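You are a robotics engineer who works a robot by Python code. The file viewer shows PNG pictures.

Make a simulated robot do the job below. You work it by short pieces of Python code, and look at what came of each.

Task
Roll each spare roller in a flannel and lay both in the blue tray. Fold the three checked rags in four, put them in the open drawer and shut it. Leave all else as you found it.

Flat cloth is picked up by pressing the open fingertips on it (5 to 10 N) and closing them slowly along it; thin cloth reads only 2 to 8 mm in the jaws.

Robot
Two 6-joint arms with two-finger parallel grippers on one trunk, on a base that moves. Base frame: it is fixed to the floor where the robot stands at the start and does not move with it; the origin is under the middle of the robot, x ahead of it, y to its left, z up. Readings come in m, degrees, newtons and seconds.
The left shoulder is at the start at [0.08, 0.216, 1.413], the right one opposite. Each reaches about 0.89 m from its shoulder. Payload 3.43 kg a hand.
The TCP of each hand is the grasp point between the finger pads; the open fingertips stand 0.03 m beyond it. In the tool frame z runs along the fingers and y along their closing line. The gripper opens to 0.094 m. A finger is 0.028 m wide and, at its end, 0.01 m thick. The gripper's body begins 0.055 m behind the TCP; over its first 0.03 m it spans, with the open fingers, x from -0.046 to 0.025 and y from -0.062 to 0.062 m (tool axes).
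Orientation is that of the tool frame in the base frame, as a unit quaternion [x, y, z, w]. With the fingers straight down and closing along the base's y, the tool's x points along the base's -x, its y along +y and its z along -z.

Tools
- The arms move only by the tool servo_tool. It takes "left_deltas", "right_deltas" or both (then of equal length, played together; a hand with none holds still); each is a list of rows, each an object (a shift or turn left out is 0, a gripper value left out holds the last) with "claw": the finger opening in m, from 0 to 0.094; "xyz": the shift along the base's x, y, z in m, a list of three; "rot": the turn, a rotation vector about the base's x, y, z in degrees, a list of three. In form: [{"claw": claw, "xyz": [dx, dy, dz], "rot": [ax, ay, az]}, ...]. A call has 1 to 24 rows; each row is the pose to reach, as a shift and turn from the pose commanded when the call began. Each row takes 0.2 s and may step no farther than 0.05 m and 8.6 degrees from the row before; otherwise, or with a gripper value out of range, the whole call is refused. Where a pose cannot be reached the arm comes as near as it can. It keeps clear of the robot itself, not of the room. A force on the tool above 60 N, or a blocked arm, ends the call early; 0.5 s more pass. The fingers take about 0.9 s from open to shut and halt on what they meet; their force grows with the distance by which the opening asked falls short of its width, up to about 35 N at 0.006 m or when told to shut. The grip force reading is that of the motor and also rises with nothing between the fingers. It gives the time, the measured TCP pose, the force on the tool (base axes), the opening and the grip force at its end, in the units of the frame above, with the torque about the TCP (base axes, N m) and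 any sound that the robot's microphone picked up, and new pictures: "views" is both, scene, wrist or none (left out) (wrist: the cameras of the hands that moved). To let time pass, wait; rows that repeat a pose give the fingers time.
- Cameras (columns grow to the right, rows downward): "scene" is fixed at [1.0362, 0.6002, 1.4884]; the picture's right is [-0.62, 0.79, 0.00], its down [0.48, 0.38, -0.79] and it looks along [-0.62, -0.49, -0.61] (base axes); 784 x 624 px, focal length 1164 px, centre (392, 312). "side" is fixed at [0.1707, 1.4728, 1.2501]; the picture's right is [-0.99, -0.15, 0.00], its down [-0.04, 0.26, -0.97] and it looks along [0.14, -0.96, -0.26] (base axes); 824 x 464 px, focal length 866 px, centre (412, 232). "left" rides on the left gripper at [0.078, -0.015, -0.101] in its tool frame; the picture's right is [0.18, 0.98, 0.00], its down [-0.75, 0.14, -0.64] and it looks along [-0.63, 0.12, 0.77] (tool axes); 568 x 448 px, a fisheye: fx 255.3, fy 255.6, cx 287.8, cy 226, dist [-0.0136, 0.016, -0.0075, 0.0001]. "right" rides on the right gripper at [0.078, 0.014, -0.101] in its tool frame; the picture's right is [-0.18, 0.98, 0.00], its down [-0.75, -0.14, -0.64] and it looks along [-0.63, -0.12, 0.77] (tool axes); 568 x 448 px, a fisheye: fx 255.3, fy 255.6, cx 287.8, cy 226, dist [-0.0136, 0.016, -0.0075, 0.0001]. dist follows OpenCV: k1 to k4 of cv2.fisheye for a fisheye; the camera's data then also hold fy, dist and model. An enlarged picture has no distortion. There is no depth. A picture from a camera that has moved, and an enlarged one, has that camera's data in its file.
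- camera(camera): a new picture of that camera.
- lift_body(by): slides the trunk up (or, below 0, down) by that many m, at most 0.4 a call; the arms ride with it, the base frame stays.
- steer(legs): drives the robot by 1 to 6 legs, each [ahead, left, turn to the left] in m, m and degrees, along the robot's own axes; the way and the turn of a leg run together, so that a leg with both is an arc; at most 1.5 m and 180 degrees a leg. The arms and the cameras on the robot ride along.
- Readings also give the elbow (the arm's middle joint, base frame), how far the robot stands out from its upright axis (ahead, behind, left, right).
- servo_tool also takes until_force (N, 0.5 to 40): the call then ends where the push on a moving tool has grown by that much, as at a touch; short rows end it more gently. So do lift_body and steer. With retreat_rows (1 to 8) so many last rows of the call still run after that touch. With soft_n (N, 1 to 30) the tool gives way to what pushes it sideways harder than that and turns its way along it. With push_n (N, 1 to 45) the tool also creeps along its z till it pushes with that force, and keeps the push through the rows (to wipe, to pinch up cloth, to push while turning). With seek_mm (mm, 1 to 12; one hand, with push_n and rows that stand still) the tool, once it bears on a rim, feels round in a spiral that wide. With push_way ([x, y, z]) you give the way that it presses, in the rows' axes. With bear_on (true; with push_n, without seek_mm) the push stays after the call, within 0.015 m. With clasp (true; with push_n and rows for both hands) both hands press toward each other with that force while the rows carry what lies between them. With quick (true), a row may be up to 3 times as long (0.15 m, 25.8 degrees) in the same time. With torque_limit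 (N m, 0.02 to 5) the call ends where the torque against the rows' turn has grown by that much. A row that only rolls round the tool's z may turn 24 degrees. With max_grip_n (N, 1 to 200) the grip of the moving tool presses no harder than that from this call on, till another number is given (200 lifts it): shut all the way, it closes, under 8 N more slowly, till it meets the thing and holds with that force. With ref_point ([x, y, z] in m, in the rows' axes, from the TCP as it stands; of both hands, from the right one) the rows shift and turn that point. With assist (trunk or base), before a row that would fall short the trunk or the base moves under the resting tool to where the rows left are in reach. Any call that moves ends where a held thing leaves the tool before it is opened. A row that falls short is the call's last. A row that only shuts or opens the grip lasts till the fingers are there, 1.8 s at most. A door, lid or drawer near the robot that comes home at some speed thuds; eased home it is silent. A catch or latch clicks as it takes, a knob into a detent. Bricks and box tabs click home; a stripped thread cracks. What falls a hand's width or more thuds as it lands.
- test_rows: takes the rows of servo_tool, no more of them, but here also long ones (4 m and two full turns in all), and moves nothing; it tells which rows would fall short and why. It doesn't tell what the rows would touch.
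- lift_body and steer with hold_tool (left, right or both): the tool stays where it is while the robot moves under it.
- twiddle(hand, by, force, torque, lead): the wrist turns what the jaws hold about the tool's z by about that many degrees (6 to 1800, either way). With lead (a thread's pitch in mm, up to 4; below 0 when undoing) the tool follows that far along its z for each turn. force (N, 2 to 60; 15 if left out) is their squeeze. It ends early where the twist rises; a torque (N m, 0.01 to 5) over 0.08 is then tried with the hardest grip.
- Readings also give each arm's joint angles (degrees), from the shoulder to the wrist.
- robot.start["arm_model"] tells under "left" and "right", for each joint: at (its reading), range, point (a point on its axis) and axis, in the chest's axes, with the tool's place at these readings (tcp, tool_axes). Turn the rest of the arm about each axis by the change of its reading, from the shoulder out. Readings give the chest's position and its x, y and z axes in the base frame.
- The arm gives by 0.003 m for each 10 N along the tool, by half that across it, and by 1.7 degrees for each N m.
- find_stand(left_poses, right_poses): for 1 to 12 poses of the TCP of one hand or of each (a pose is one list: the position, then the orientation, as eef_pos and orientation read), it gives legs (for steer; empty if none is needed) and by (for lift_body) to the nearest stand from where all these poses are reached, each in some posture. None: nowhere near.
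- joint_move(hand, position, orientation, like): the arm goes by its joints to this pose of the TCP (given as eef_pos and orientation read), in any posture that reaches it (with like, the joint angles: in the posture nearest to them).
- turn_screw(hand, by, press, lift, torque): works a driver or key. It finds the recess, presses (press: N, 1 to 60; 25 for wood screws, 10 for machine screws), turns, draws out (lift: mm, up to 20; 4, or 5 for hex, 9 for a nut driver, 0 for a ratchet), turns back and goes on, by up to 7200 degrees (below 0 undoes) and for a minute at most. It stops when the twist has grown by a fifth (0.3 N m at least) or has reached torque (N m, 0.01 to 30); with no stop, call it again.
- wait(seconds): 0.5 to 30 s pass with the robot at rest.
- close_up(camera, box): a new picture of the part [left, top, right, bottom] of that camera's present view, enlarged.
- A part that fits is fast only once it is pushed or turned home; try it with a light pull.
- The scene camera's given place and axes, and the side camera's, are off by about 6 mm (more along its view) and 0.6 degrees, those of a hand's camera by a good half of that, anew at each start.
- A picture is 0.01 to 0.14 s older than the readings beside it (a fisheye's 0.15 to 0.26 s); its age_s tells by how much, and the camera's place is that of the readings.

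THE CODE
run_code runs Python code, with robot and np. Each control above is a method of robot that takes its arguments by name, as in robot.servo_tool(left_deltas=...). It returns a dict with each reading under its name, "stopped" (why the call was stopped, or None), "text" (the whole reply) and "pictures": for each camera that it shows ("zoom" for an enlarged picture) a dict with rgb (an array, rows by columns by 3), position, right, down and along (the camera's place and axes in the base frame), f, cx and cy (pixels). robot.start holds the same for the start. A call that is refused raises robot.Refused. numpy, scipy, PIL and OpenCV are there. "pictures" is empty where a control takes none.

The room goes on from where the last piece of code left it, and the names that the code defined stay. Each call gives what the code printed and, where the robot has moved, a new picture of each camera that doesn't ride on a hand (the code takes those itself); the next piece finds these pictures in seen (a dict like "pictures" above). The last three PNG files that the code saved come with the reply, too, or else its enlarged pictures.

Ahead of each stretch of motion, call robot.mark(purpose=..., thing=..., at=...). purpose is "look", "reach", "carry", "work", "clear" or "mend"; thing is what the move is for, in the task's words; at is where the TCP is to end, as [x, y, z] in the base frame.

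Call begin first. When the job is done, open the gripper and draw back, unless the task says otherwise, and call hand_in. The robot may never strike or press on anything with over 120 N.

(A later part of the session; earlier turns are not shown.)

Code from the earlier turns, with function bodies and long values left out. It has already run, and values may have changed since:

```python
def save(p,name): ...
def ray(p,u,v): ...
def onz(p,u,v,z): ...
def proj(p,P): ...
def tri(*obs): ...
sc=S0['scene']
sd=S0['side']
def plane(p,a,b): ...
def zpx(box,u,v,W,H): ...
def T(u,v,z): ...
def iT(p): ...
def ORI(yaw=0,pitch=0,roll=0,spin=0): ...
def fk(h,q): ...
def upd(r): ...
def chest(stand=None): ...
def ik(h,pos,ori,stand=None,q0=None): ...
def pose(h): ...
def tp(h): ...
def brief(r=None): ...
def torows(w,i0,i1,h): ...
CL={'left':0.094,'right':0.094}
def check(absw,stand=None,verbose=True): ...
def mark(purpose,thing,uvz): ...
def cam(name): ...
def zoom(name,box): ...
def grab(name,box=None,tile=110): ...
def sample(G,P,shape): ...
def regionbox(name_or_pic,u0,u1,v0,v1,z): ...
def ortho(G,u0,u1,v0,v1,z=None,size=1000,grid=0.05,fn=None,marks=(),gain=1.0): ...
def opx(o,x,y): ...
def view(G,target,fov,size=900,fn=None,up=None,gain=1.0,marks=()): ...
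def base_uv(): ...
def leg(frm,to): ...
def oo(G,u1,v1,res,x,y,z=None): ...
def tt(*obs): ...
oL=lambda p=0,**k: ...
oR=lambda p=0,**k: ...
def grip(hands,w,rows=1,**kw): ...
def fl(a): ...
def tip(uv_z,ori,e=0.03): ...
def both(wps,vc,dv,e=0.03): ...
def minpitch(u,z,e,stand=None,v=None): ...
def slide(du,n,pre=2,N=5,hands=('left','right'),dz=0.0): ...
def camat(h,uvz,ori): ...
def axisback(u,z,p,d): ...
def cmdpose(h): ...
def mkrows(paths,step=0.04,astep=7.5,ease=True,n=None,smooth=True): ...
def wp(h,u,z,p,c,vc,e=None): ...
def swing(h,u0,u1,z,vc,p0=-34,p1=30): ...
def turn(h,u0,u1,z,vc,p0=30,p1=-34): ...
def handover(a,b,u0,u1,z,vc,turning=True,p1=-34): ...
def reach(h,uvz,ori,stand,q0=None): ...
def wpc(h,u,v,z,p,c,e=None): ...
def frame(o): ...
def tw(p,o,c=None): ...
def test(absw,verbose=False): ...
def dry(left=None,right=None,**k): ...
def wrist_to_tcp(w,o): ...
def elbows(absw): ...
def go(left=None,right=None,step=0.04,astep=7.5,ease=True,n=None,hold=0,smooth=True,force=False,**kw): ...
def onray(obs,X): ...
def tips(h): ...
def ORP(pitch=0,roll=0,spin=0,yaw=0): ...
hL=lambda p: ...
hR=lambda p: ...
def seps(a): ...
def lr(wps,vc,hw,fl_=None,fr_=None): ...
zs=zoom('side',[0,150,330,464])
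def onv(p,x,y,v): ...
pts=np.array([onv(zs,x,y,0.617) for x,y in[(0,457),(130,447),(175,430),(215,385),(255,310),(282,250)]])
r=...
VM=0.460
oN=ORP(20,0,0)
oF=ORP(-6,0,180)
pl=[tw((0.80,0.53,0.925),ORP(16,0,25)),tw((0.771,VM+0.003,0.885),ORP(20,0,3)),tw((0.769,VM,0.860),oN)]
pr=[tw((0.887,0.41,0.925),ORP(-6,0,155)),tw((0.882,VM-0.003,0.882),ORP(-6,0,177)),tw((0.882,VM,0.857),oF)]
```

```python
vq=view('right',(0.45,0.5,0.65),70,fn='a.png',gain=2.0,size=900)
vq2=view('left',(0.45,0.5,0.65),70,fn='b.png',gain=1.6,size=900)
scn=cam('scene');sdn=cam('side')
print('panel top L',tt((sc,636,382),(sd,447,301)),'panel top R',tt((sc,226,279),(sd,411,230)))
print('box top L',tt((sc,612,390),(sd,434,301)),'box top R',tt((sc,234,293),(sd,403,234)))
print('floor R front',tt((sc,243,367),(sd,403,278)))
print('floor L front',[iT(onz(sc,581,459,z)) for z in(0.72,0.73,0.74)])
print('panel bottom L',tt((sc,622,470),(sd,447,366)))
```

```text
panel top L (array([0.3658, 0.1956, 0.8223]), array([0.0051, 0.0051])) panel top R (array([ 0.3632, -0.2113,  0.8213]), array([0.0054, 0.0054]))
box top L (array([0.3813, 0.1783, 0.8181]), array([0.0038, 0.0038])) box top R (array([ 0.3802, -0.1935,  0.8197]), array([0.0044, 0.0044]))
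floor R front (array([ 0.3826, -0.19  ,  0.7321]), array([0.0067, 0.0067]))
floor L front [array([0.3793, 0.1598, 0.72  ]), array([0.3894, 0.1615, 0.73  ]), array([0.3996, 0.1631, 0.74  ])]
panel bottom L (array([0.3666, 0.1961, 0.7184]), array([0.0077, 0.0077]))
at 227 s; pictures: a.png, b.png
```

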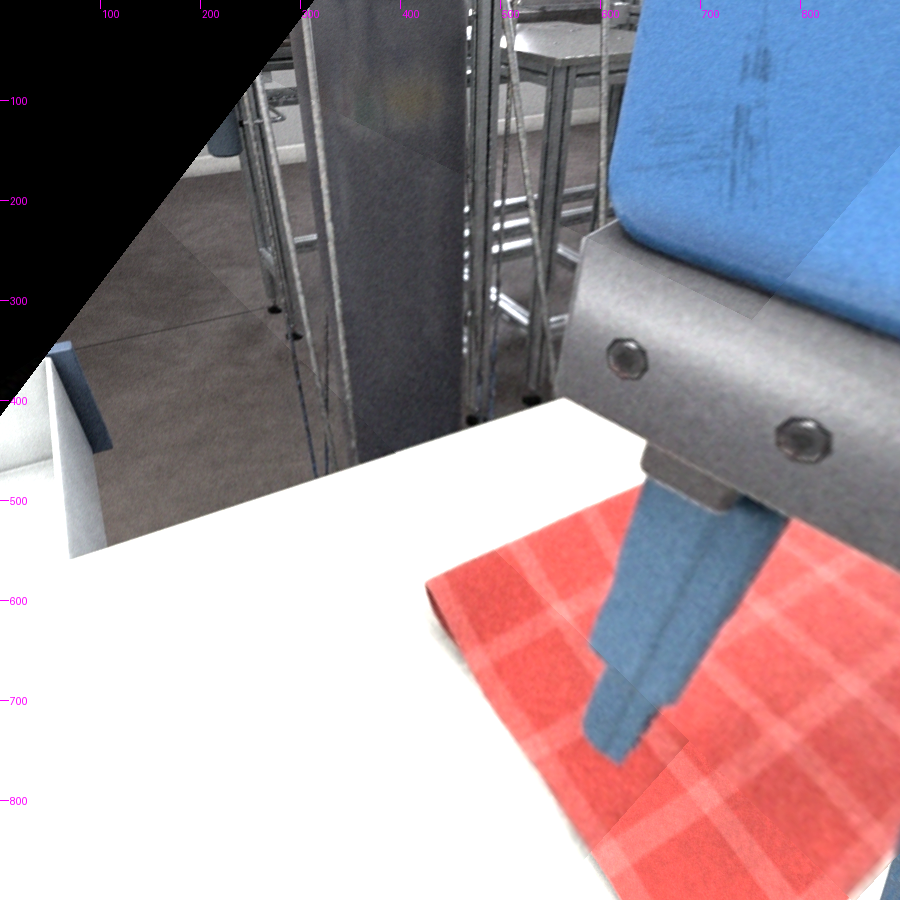

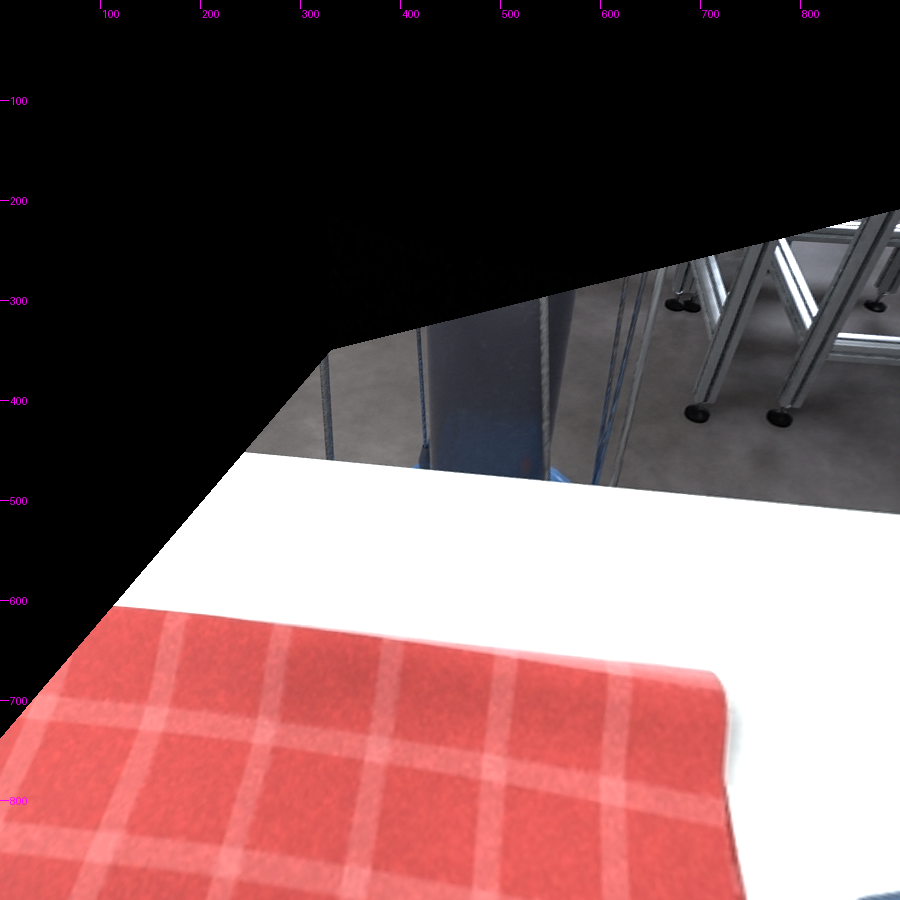

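```python
mark('reach','red checked rag',(0.882,VM,0.887))
r=upd(robot.steer(legs=[leg(base_uv(),(0.385,0.415,0))]));print(r['stopped'],base_uv());brief()
def pinchpath(tilt,ft,un,uf,vm):
    pl=[tw((un+0.015,vm+0.03,0.92),ORP(tilt,0,20)),tw((un,vm,0.885),ORP(tilt,0,2)),tw((un,vm,0.857+0.012*np.sin(np.radians(tilt))),ORP(tilt,0,0))]
    pr=[tw((uf+0.01,vm-0.09,0.925),ORP(ft,0,152)),tw((uf,vm-0.008,0.888),ORP(ft,0,176)),tw((uf,vm,0.857),ORP(ft,0,180))]
    return pl,pr
for tilt,ft in((0,0),(6,0),(6,-4),(10,0),(10,-4),(14,-4)):
    pl,pr=pinchpath(tilt,ft,0.768,0.882,VM)
    print(tilt,ft,test(mkrows({'left':pl,'right':pr}))['text'][:130])
```

```text
None [ 0.3874  0.4155 -0.5   ]
left uvz [0.9003 0.4878 0.97  ] z [-0.04 -0.21 -0.98] y [-0.91  0.41 -0.05] open 0.0441 grip 0.0 F [ 0.8 -1.4  1. ] q [-12.4, 15.8, 0.0, 82.6, 12.5, -98.0, 79.7]
right uvz [0.9164 0.2071 0.9695] z [-0.09 -0.   -1.  ] y [-0.94 -0.34  0.08] open 0.0438 grip 0.1 F [ 1.6  1.6 -1. ] q [-1.3, 18.4, 0.0, 79.6, -0.1, -102.9, -109.0]
chest [0.3863 0.413  1.4995] head 15.7 t 228.7
0 0 left hand would fall short: row 10, 11 (row 10: the arm would meet the other arm; short by 0.008 m and 3.0 degrees; another postur
6 0 right hand would fall short: row 11, 12 (row 11: the arm would meet the other arm; short by 0.004 m and 1.0 degrees; no clear post
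6 -4 every row is in reach
10 0 every row is in reach
10 -4 every row is in reach
14 -4 every row is in reach
at 229 s; pictures: scene, side
```

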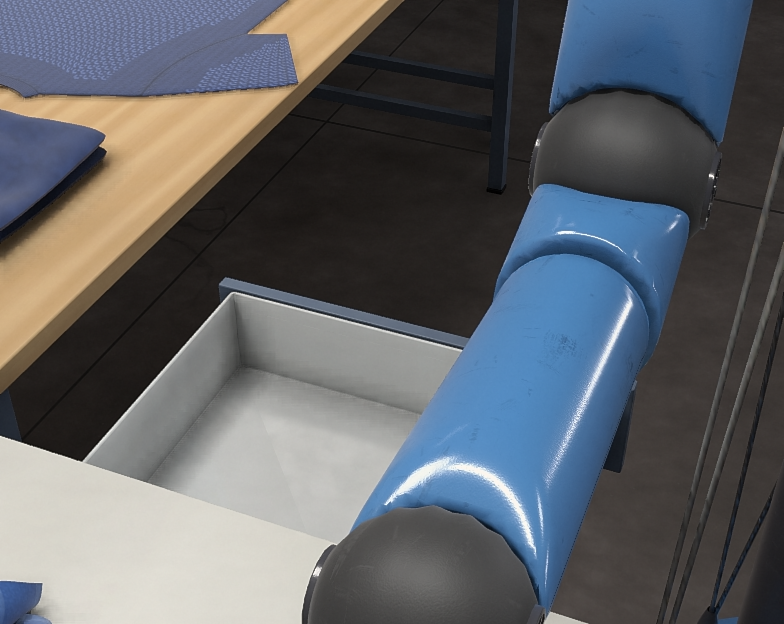

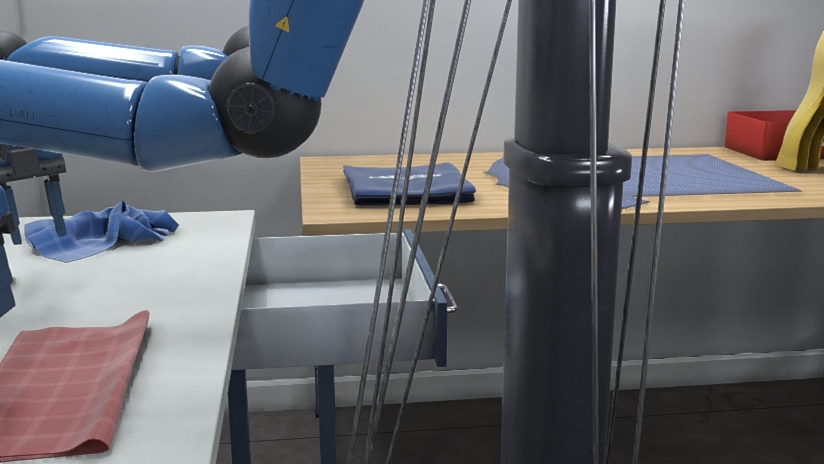

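```python
pl,pr=pinchpath(13,-2,0.768,0.882,VM)
r=go(left=pl,right=pr,step=0.03);brief(r)
save(zoom('side',[0,280,240,464]),'s0.png')
def pinch(hands,w0,N=7,shift=None,pre=3):
    ws=list(np.arange(w0-0.007,0.011,-0.007))+[0.0,0.0,0.0]
    args={}
    for h in hands:
        s=np.zeros(3) if shift is None else np.array(shift[h])
        rows=[{'xyz':[0,0,-0.002]}]+[{'xyz':[0,0,-0.004]}]*(pre-1)
        rows+=[{'claw':float(w),'xyz':fl(T(*(s*(w0-max(w,0.005))/2))+[0,0,-0.004])} for w in ws]
        args[h+'_deltas']=rows;CL[h]=0.0
    return upd(robot.servo_tool(**args,push_n=N,max_grip_n=200))
mark('work','red checked rag',(0.882,VM,0.882))
r=pinch(['left','right'],0.044);brief(r)
save(zoom('side',[0,280,240,464]),'s.png');save(zoom('left',[130,20,450,260]),'l.png');save(zoom('right',[120,20,440,260]),'r.png')
```

```text
left uvz [0.7617 0.4622 0.889 ] z [ 0.22  0.   -0.98] y [-0.  1.  0.] open 0.0441 grip 0.1 F [0.1 0.8 1.3] q [-34.1, -8.0, 0.0, 96.2, -7.5, -77.8, 35.2]
right uvz [0.8828 0.4622 0.887 ] z [-0.03  0.   -1.  ] y [-0. -1. -0.] open 0.0438 grip 0.1 F [ 1.3  1.1 -2.1] q [-31.7, 26.6, 0.0, 51.9, 1.0, -80.1, -148.5]
chest [0.3854 0.4166 1.4995] head 15.9 t 232.2
  > left joints allow a turn about the tool's z of: [200.0, -130.0]
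  > right joints allow a turn about the tool's z of: [320.0, -20.0]
left uvz [0.764  0.4605 0.8844] z [ 0.23 -0.01 -0.97] y [-0.    1.   -0.01] open 0.002 grip 35.0 F [-1.  -1.9  7.1] q [-33.8, -7.6, 0.0, 94.9, -7.2, -76.1, 35.3]
right uvz [0.8827 0.4628 0.8826] z [-0.02 -0.   -1.  ] y [-0. -1.  0.] open 0.002 grip 30.7 F [1.  0.4 6.8] q [-31.9, 26.9, 0.0, 50.4, 0.7, -78.4, -148.2]
chest [0.3836 0.4162 1.4996] head 15.9 t 237.2
  > left joints allow a turn about the tool's z of: [200.0, -130.0]
  > right joints allow a turn about the tool's z of: [320.0, -20.0]
at 237 s; pictures: scene, side, s.png, l.png, r.png
```

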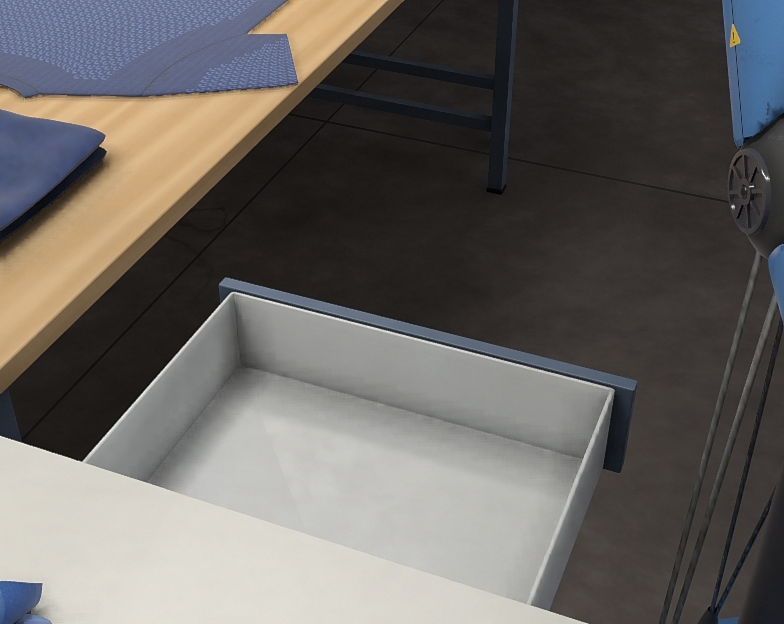

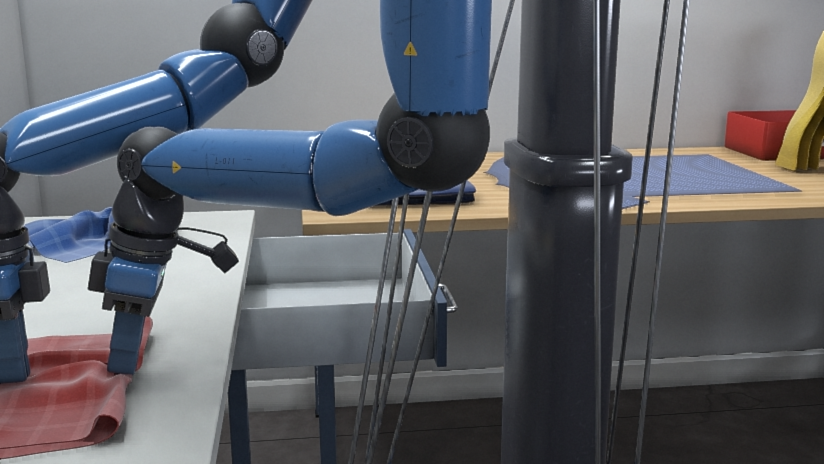

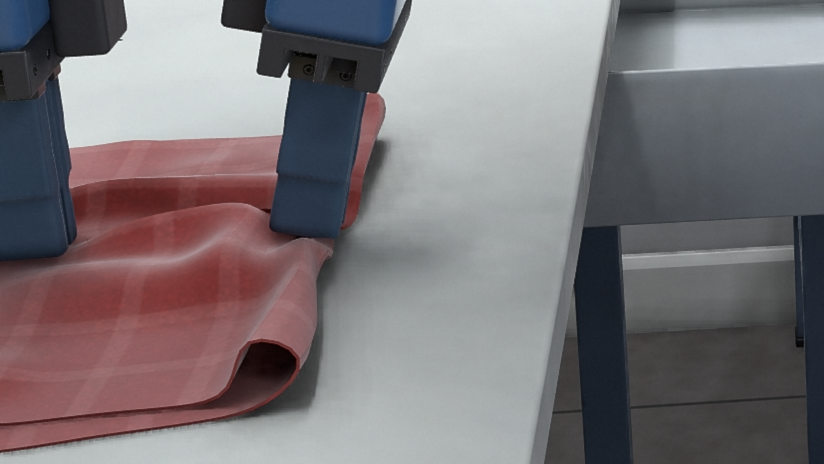

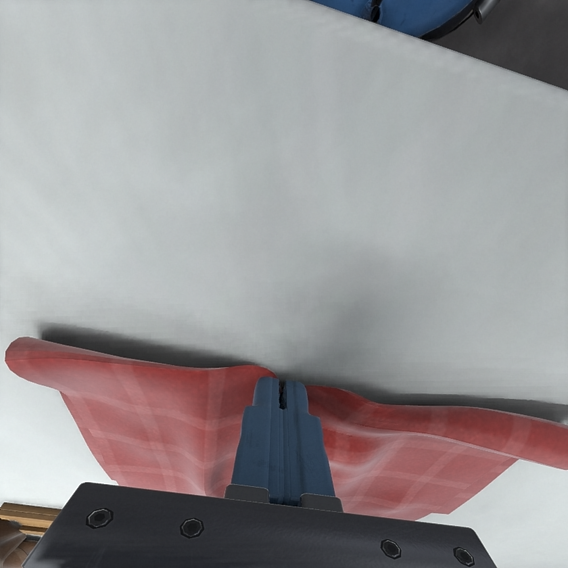

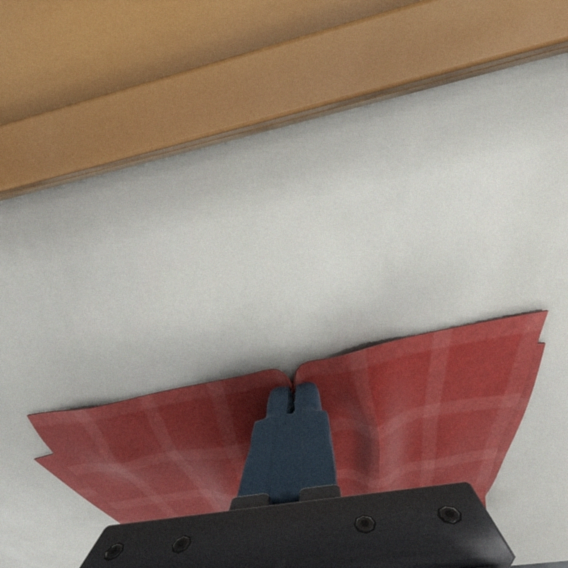

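```python
save(zoom('side',[10,325,150,425]),'s.png');save(zoom('left',[240,110,340,200]),'l.png');save(zoom('right',[230,110,330,200]),'r.png')
```

```text
at 237 s; pictures: s.png, l.png, r.png
```

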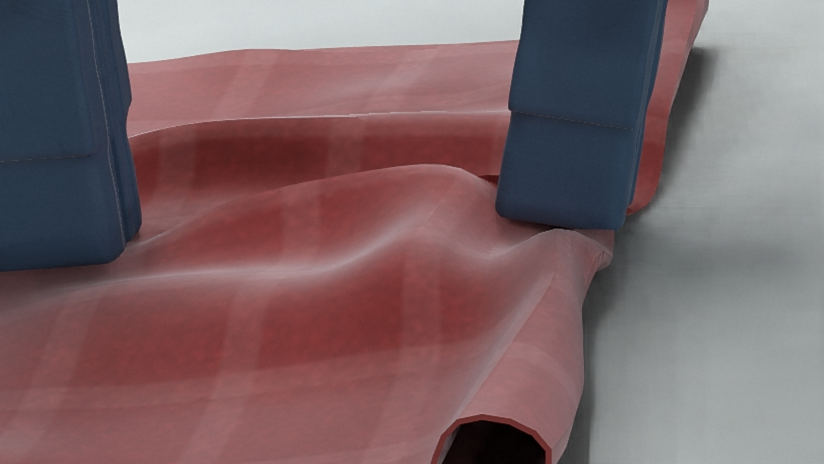

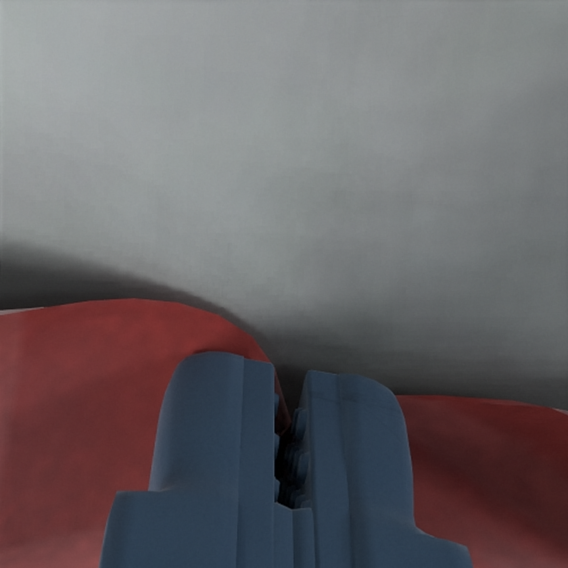

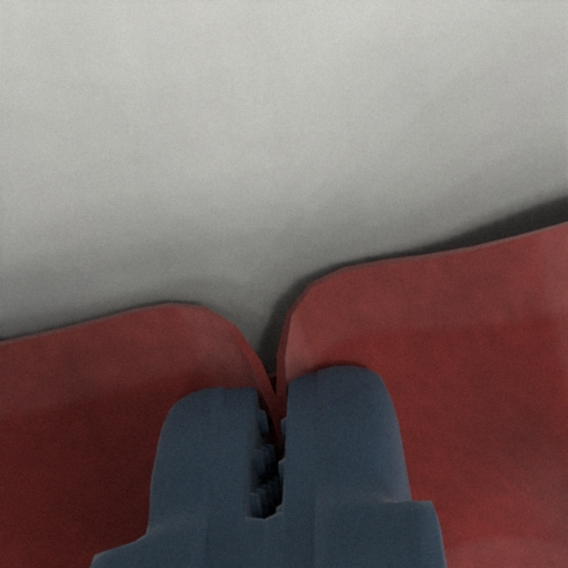

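```python
pl0,pr0=tp('left'),tp('right')
r=go(left=[(pl0+[0,0,0.035],None,None)],right=[(pr0+[0,0,0.035],None,None)],step=0.012);brief(r)
save(zoom('side',[0,280,240,464]),'s.png');save(zoom('left',[130,20,450,260]),'l.png');save(zoom('right',[160,20,400,220]),'r.png')
```

```text
left uvz [0.7628 0.4623 0.9174] z [ 0.22 -0.   -0.98] y [-0.  1. -0.] open 0.002 grip 34.4 F [-0.1 -1.4 -1.8] q [-33.8, -8.3, 0.0, 101.7, -7.0, -82.7, 34.4]
right uvz [0.8824 0.4624 0.9161] z [-0.03 -0.   -1.  ] y [-0. -1.  0.] open 0.002 grip 30.3 F [ 0.9  1.3 -0.7] q [-31.9, 24.6, 0.0, 60.4, 0.8, -86.5, -148.2]
chest [0.3855 0.4168 1.4995] head 15.9 t 238.6
  > left joints allow a turn about the tool's z of: [200.0, -130.0]
  > right joints allow a turn about the tool's z of: [320.0, -20.0]
at 239 s; pictures: scene, side, s.png, l.png, r.png
```

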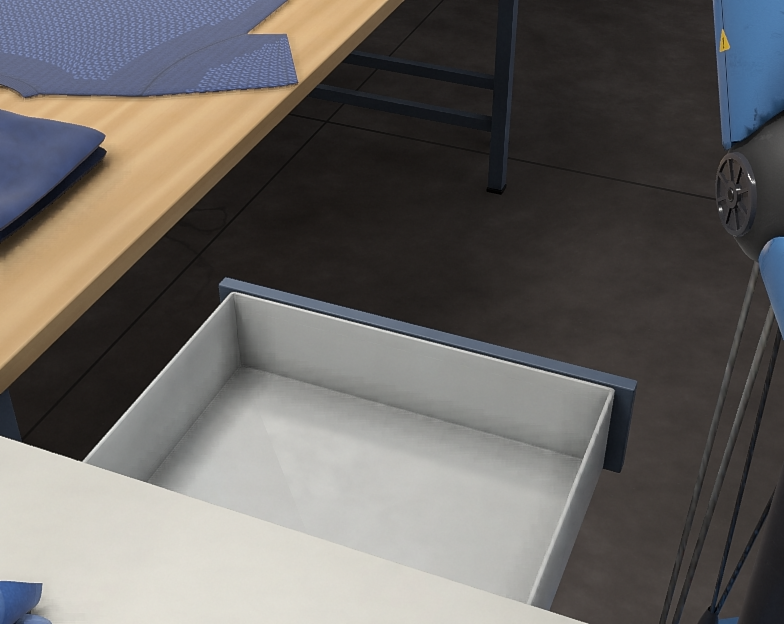

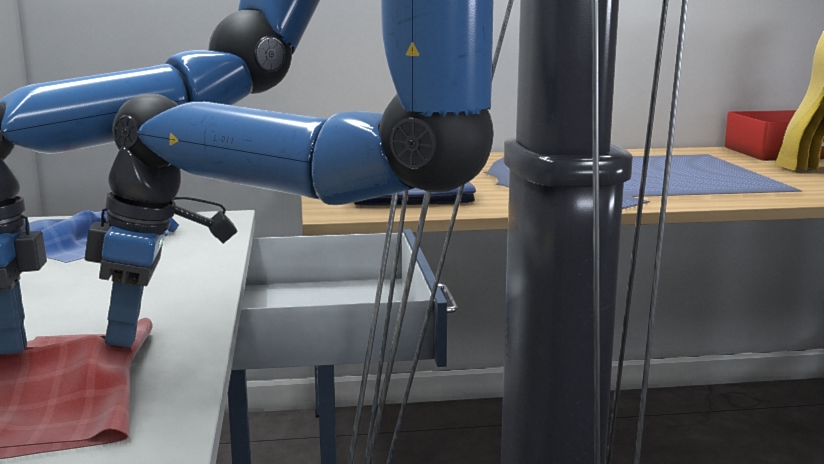

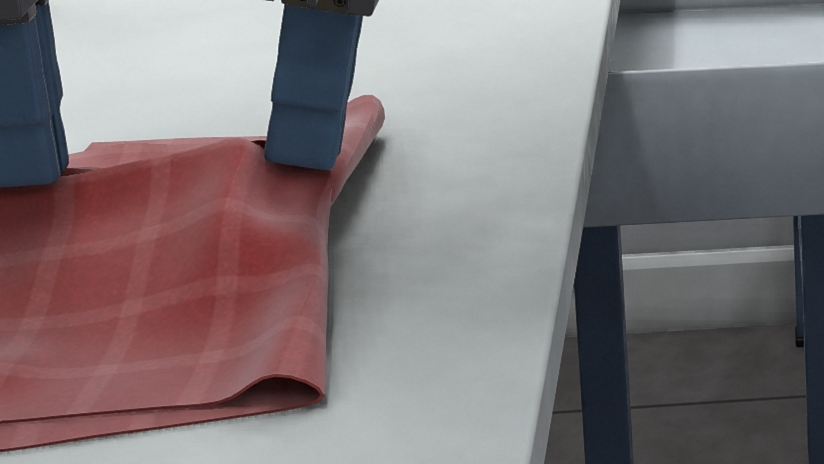

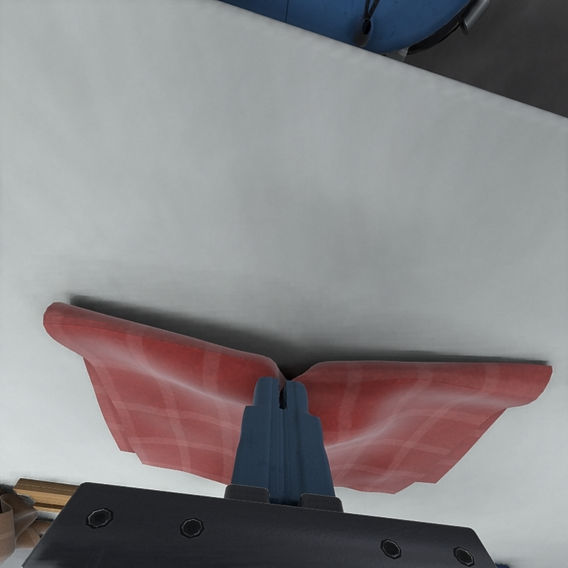

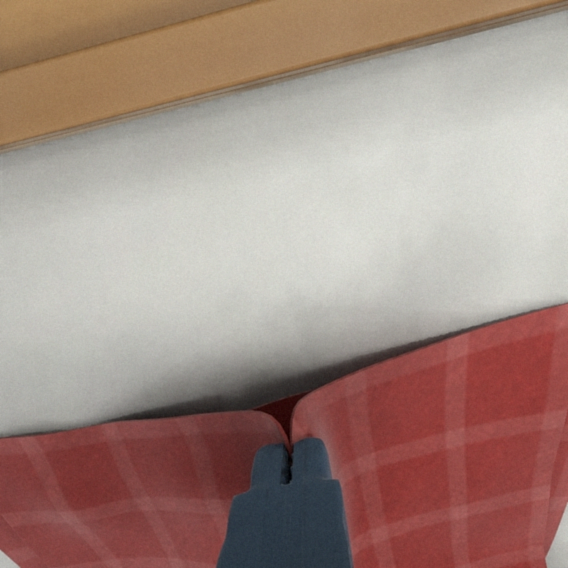

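```python
mark('mend','red checked rag',(0.851,0.462,0.89))
r=grip('left',0.044)
pl0,pr0=tp('left'),tp('right')
r=go(left=[(pl0+[-0.032,0,0],None,None)],right=[(pr0+[-0.032,0,-0.024],None,None)],step=0.008);brief(r)
save(zoom('side',[0,280,240,464]),'s.png')
o=ortho('right',0.70,0.96,0.27,0.65,fn='a.png',size=900,grid=0.02,gain=1.2)
o=ortho('left',0.70,0.96,0.27,0.65,fn='b.png',size=900,grid=0.02,gain=1.0)
```

```text
left uvz [0.7306 0.4614 0.9179] z [ 0.22 -0.   -0.97] y [ 0.  1. -0.] open 0.0444 grip 0.0 F [-0.1  0.3 -1.1] q [-37.6, -12.4, 0.0, 105.5, -7.6, -82.8, 37.8]
right uvz [0.8506 0.4627 0.8918] z [-0.03 -0.   -1.  ] y [-0. -1.  0.] open 0.002 grip 30.3 F [ 1.   1.1 -0.3] q [-34.0, 20.3, 0.0, 62.7, 0.8, -84.3, -146.1]
chest [0.3852 0.4168 1.4995] head 15.9 t 241.4
  > left joints allow a turn about the tool's z of: [210.0, -130.0]
  > right joints allow a turn about the tool's z of: [310.0, -20.0]
at 242 s; pictures: scene, side, s.png, a.png, b.png
```

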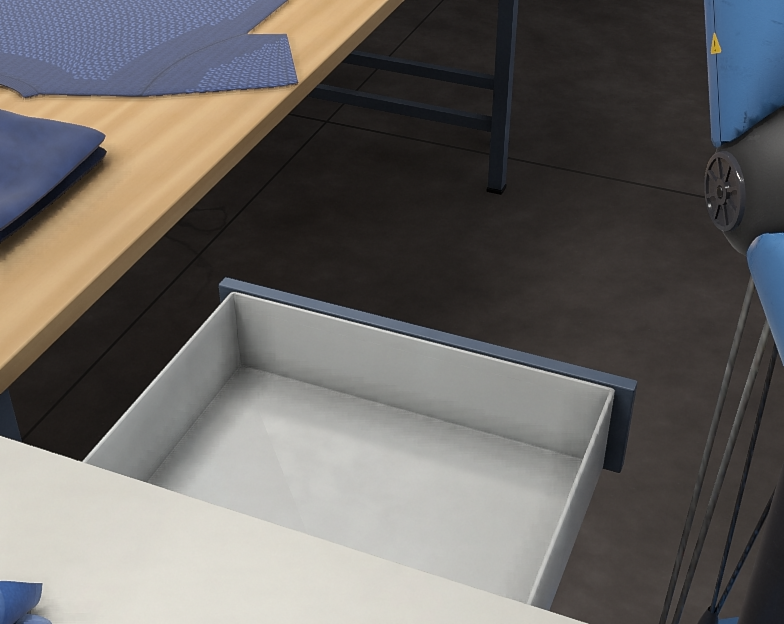

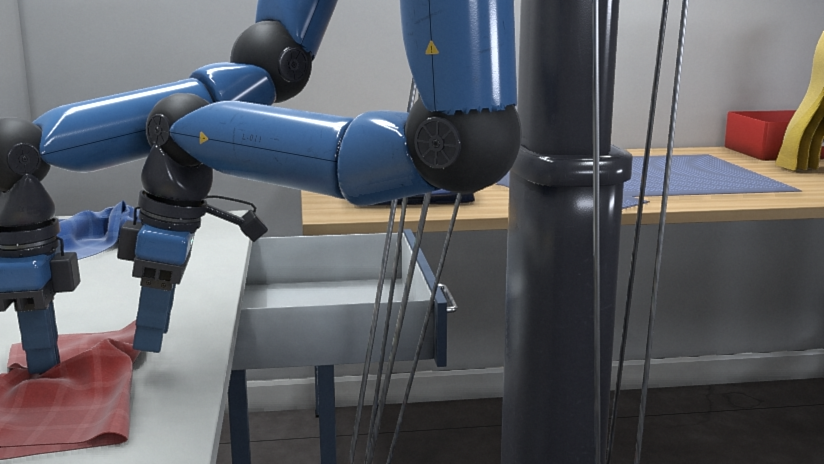

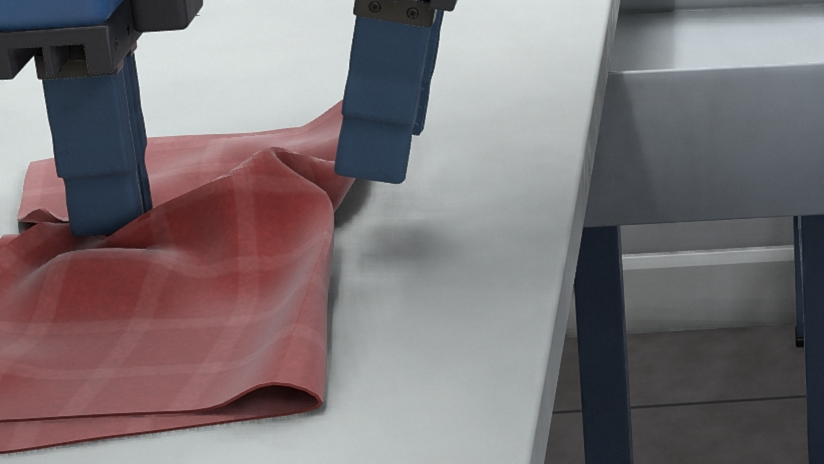

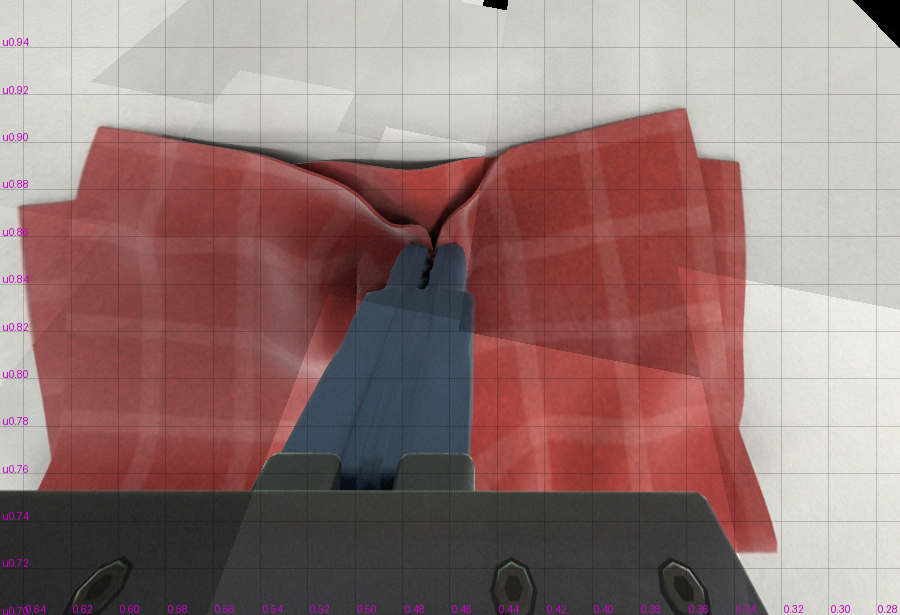

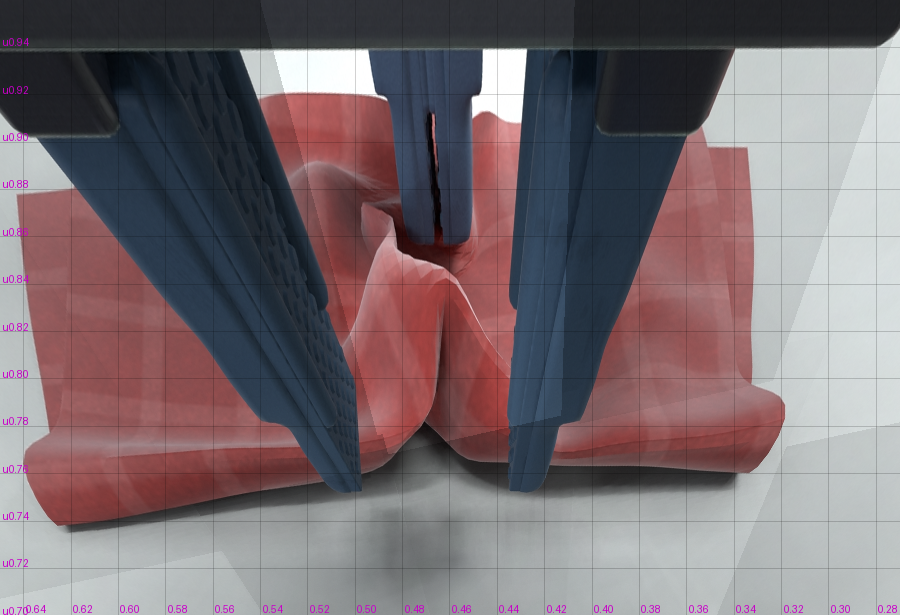

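```python
r=grip('right',0.016)
oF=ORP(-6,0,180)
r=go(right=[tw((0.85,0.463,0.885),ORP(-3,0,180)),tw((0.885,0.466,0.888),oF,0.032),tw((0.903,0.466,0.872),oF)],left=[(tp('left')+[0.005,0,0],None,None),tw((0.76,0.463,0.888),ORP(13,0,0)),tw((0.772,0.463,0.885),ORP(13,0,0))],step=0.015);brief(r)
save(zoom('side',[0,280,240,464]),'s.png')
o=ortho('right',0.80,0.96,0.37,0.56,fn='a.png',size=800,grid=0.01,gain=1.2)
```

```text
left uvz [0.7645 0.4636 0.9139] z [ 0.23  0.   -0.97] y [-0.01  1.    0.  ] open 0.0444 grip 0.0 F [-1.3 -2.1 -1. ] q [-33.7, -8.3, 0.0, 101.0, -7.4, -81.8, 34.4]
right uvz [0.9059 0.4658 0.902 ] z [-0.11  0.   -0.99] y [ 0. -1. -0.] open 0.0322 grip 0.0 F [ 1.4  0.5 -0.7] q [-29.9, 34.3, 0.0, 41.3, 3.2, -80.8, -151.2]
chest [0.3855 0.4169 1.4995] head 15.9 t 244.3
  > left joints allow a turn about the tool's z of: [200.0, -130.0]
  > right joints allow a turn about the tool's z of: [320.0, -20.0]
at 244 s; pictures: scene, side, s.png, a.png
```

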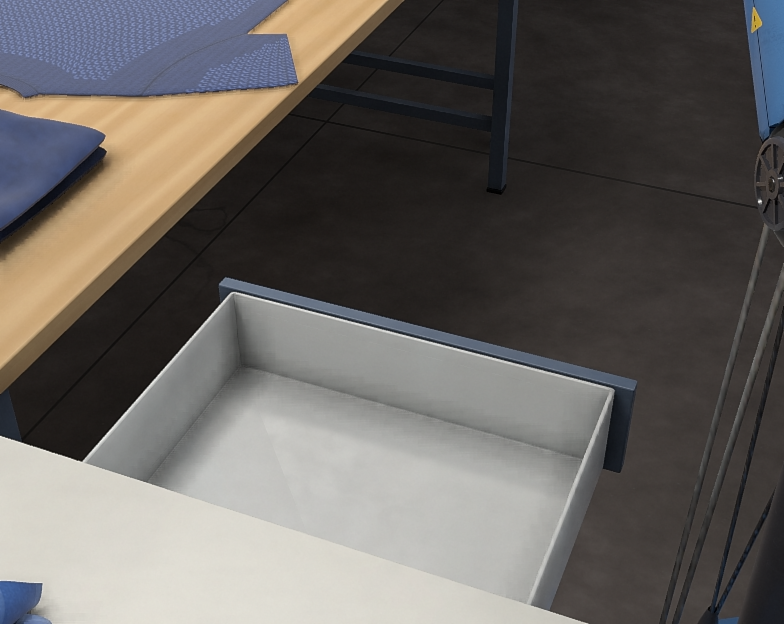

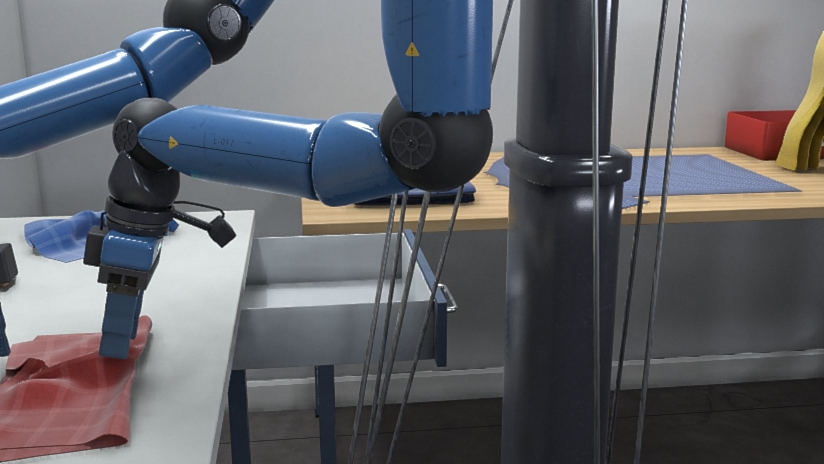

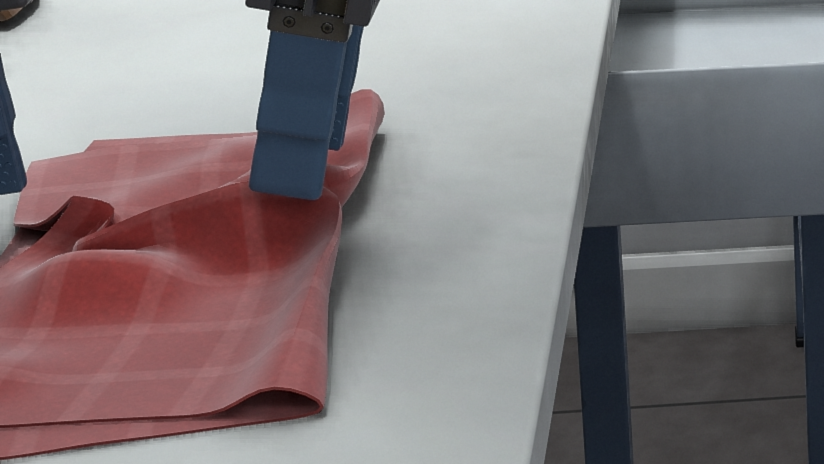

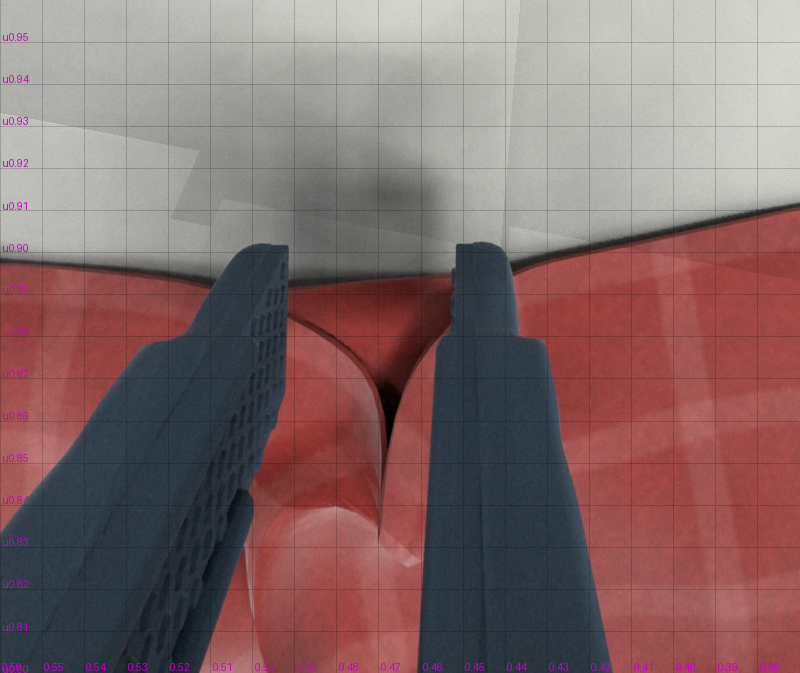

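```python
oF=ORP(0,0,180);oN=ORP(13,0,0)
mark('mend','red checked rag',(0.895,0.466,0.881))
r=go(right=[tw((0.909,0.466,0.857),oF,0.028),tw((0.895,0.466,0.8545),oF)],left=[tw((0.777,0.464,0.872),oN),tw((0.777,0.464,0.861),oN)],step=0.008);brief(r)
save(zoom('right',[230,110,330,200]),'r0.png')
rowsR=[{'xyz':[0,0,-0.002]},{'xyz':[0,0,-0.003]},{'xyz':[0,0,-0.003]}]+[{'xyz':[0,0,-0.003],'claw':w} for w in(0.021,0.014,0.0,0.0,0.0)]
rowsL=[{'xyz':[0,0,-0.002]},{'xyz':[0,0,-0.003]},{'xyz':[0,0,-0.003]}]+[{'xyz':[0,0,-0.003],'claw':w} for w in(0.03,0.016,0.0,0.0,0.0)]
r=upd(robot.servo_tool(left_deltas=rowsL,right_deltas=rowsR,push_n=7));CL['left']=CL['right']=0.0;brief(r)
pl0,pr0=tp('left'),tp('right')
r=go(left=[(pl0+[0,0,0.04],None,None)],right=[(pr0+[0,0,0.04],None,None)],step=0.012);brief(r)
save(zoom('side',[0,280,240,464]),'s.png');save(zoom('right',[160,20,400,220]),'r.png')
```

```text
left uvz [0.77   0.4635 0.8901] z [ 0.23  0.   -0.97] y [0.01 1.   0.  ] open 0.0444 grip 0.0 F [-0.4 -0.5  0. ] q [-33.0, -7.2, 0.0, 95.6, -7.3, -77.6, 33.8]
right uvz [0.8946 0.4659 0.8845] z [-0.  0. -1.] y [-0. -1. -0.] open 0.0281 grip 0.1 F [-0.1  1.5 -2.7] q [-31.8, 28.4, 0.0, 48.3, 0.1, -76.9, -148.3]
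chest [0.3852 0.4167 1.4995] head 15.9 t 245.7
  > left joints allow a turn about the tool's z of: [200.0, -130.0]
  > right joints allow a turn about the tool's z of: [320.0, -20.0]
left uvz [0.7717 0.463  0.8851] z [ 0.23 -0.   -0.97] y [ 0.  1. -0.] open 0.0078 grip 12.6 F [-0.5 -1.   4.9] q [-32.7, -6.7, 0.0, 94.2, -7.1, -76.5, 33.7]
right uvz [0.8953 0.4662 0.8823] z [-0.01  0.   -1.  ] y [-0. -1. -0.] open 0.0023 grip 35.6 F [-1.1  1.3  7.6] q [-31.6, 29.2, 0.0, 46.5, 0.4, -75.9, -148.6]
chest [0.3835 0.4165 1.4995] head 15.9 t 253.2
  > left joints allow a turn about the tool's z of: [200.0, -130.0]
  > right joints allow a turn about the tool's z of: [320.0, -20.0]
left uvz [0.7716 0.4635 0.9231] z [ 0.22 -0.   -0.98] y [ 0.01  1.   -0.  ] open 0.0029 grip 34.9 F [-1.1 -1.  -2.3] q [-32.8, -7.4, 0.0, 101.8, -6.9, -83.6, 32.8]
right uvz [0.8943 0.4657 0.9204] z [-0.  0. -1.] y [-0. -1. -0.] open 0.0023 grip 34.8 F [ 0.9  0.9 -1.8] q [-31.7, 25.9, 0.0, 59.1, 0.2, -85.2, -148.4]
chest [0.3855 0.4168 1.4995] head 15.9 t 254.6
  > left joints allow a turn about the tool's z of: [200.0, -140.0]
  > right joints allow a turn about the tool's z of: [320.0, -20.0]
at 255 s; pictures: scene, side, r0.png, s.png, r.png
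```

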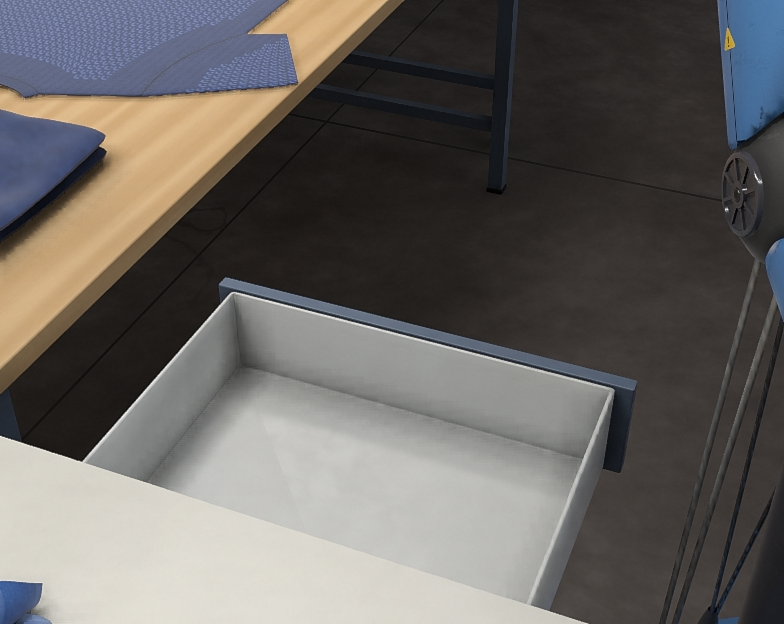

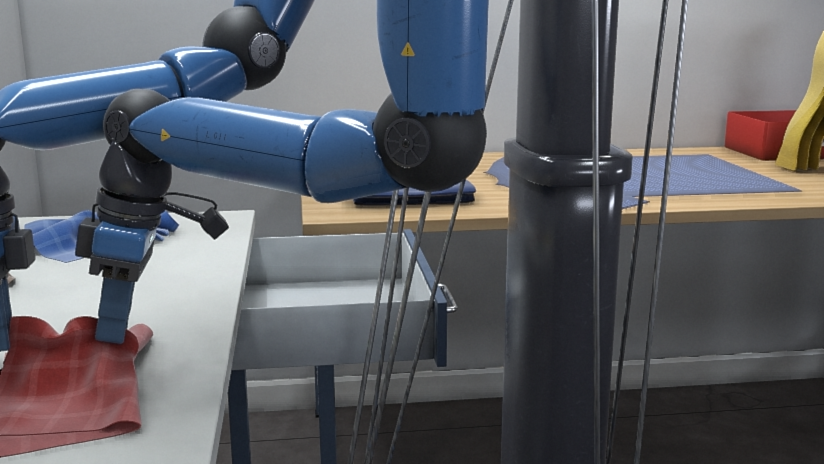

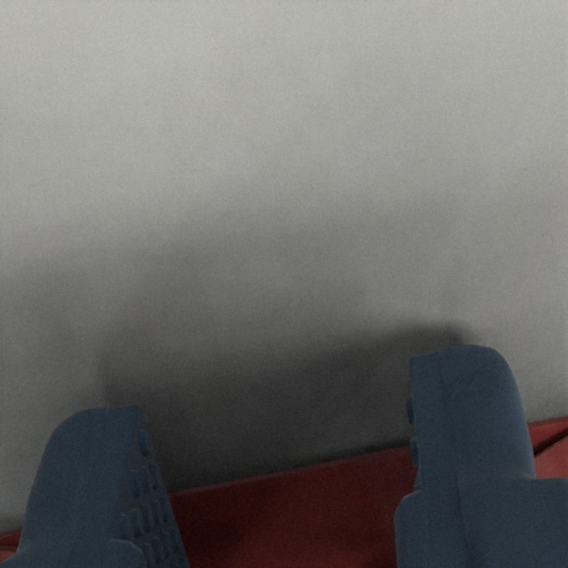

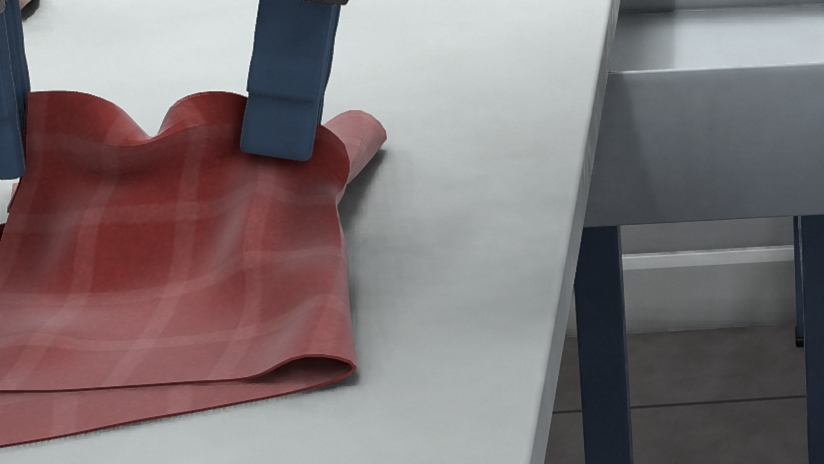

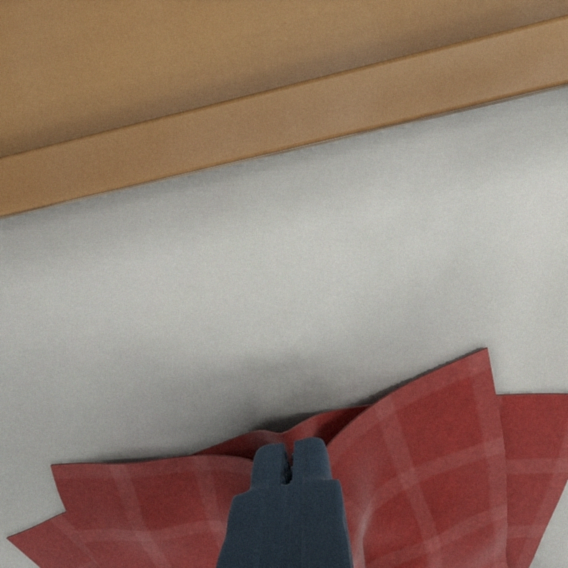

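```python
save(zoom('right',[225,120,335,210]),'r.png')
o=ortho('right',0.70,0.96,0.27,0.65,fn='a.png',size=900,grid=0.02,gain=1.2)
save(zoom('side',[0,295,110,400]),'s.png')
```

```text
at 255 s; pictures: r.png, a.png, s.png
```

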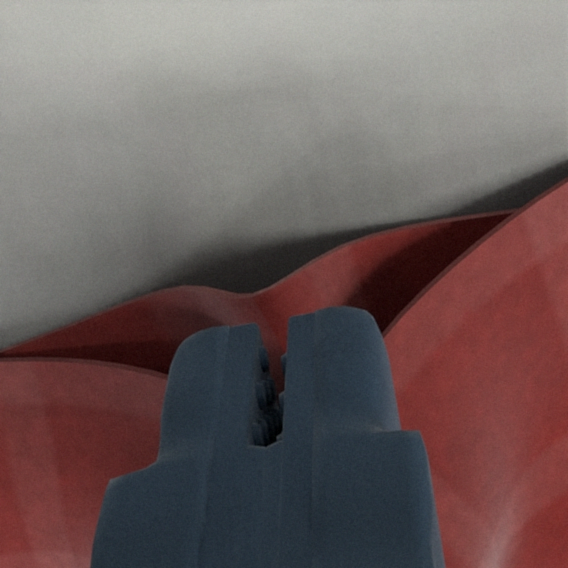

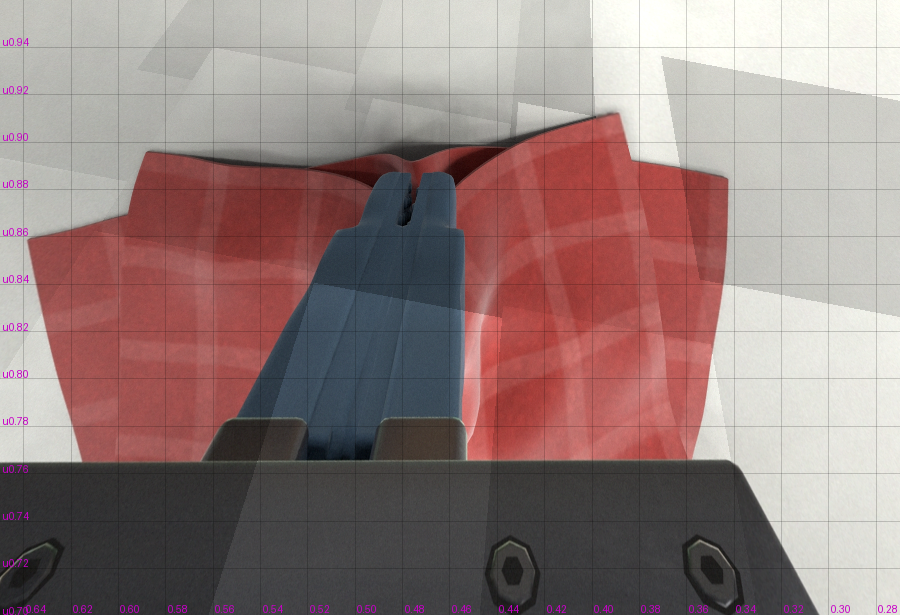

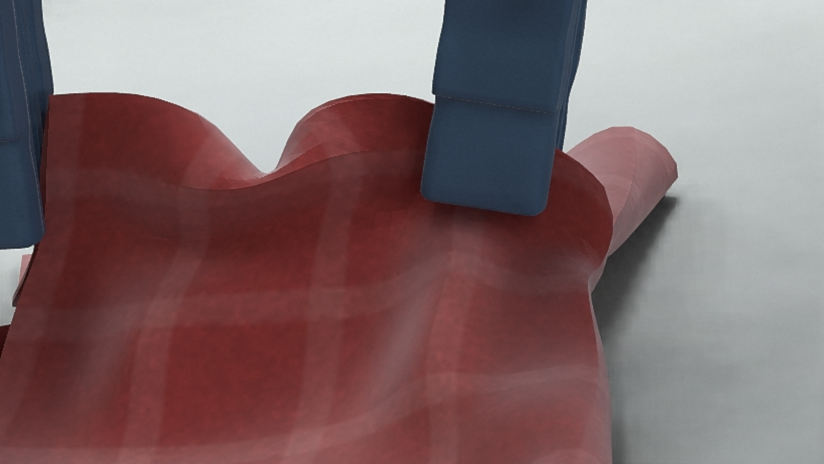

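```python
print(tp('left'),tp('right'))
```

```text
[0.7716 0.4635 0.9231] [0.8943 0.4657 0.9204]
at 255 s; pictures: none, as the robot has not moved
```

```python
brief()
a=view('scene',(0.83,0.47,0.87),30,900,'a.png',gain=1.2)
b=view('side',(0.83,0.47,0.87),18,900,'b.png',gain=1.2)
c=ortho('right',0.68,1.0,0.26,0.70,fn='c.png',gain=1.2)
```

```text
left uvz [0.7716 0.4635 0.9231] z [ 0.22 -0.   -0.98] y [ 0.01  1.   -0.  ] open 0.0029 grip 34.9 F [-1.1 -1.  -2.3] q [-32.8, -7.4, 0.0, 101.8, -6.9, -83.6, 32.8]
right uvz [0.8943 0.4657 0.9204] z [-0.  0. -1.] y [-0. -1. -0.] open 0.0023 grip 34.8 F [ 0.9  0.9 -1.8] q [-31.7, 25.9, 0.0, 59.1, 0.2, -85.2, -148.4]
chest [0.3855 0.4168 1.4995] head 15.9 t 254.6
at 255 s; pictures: a.png, b.png, c.png
```

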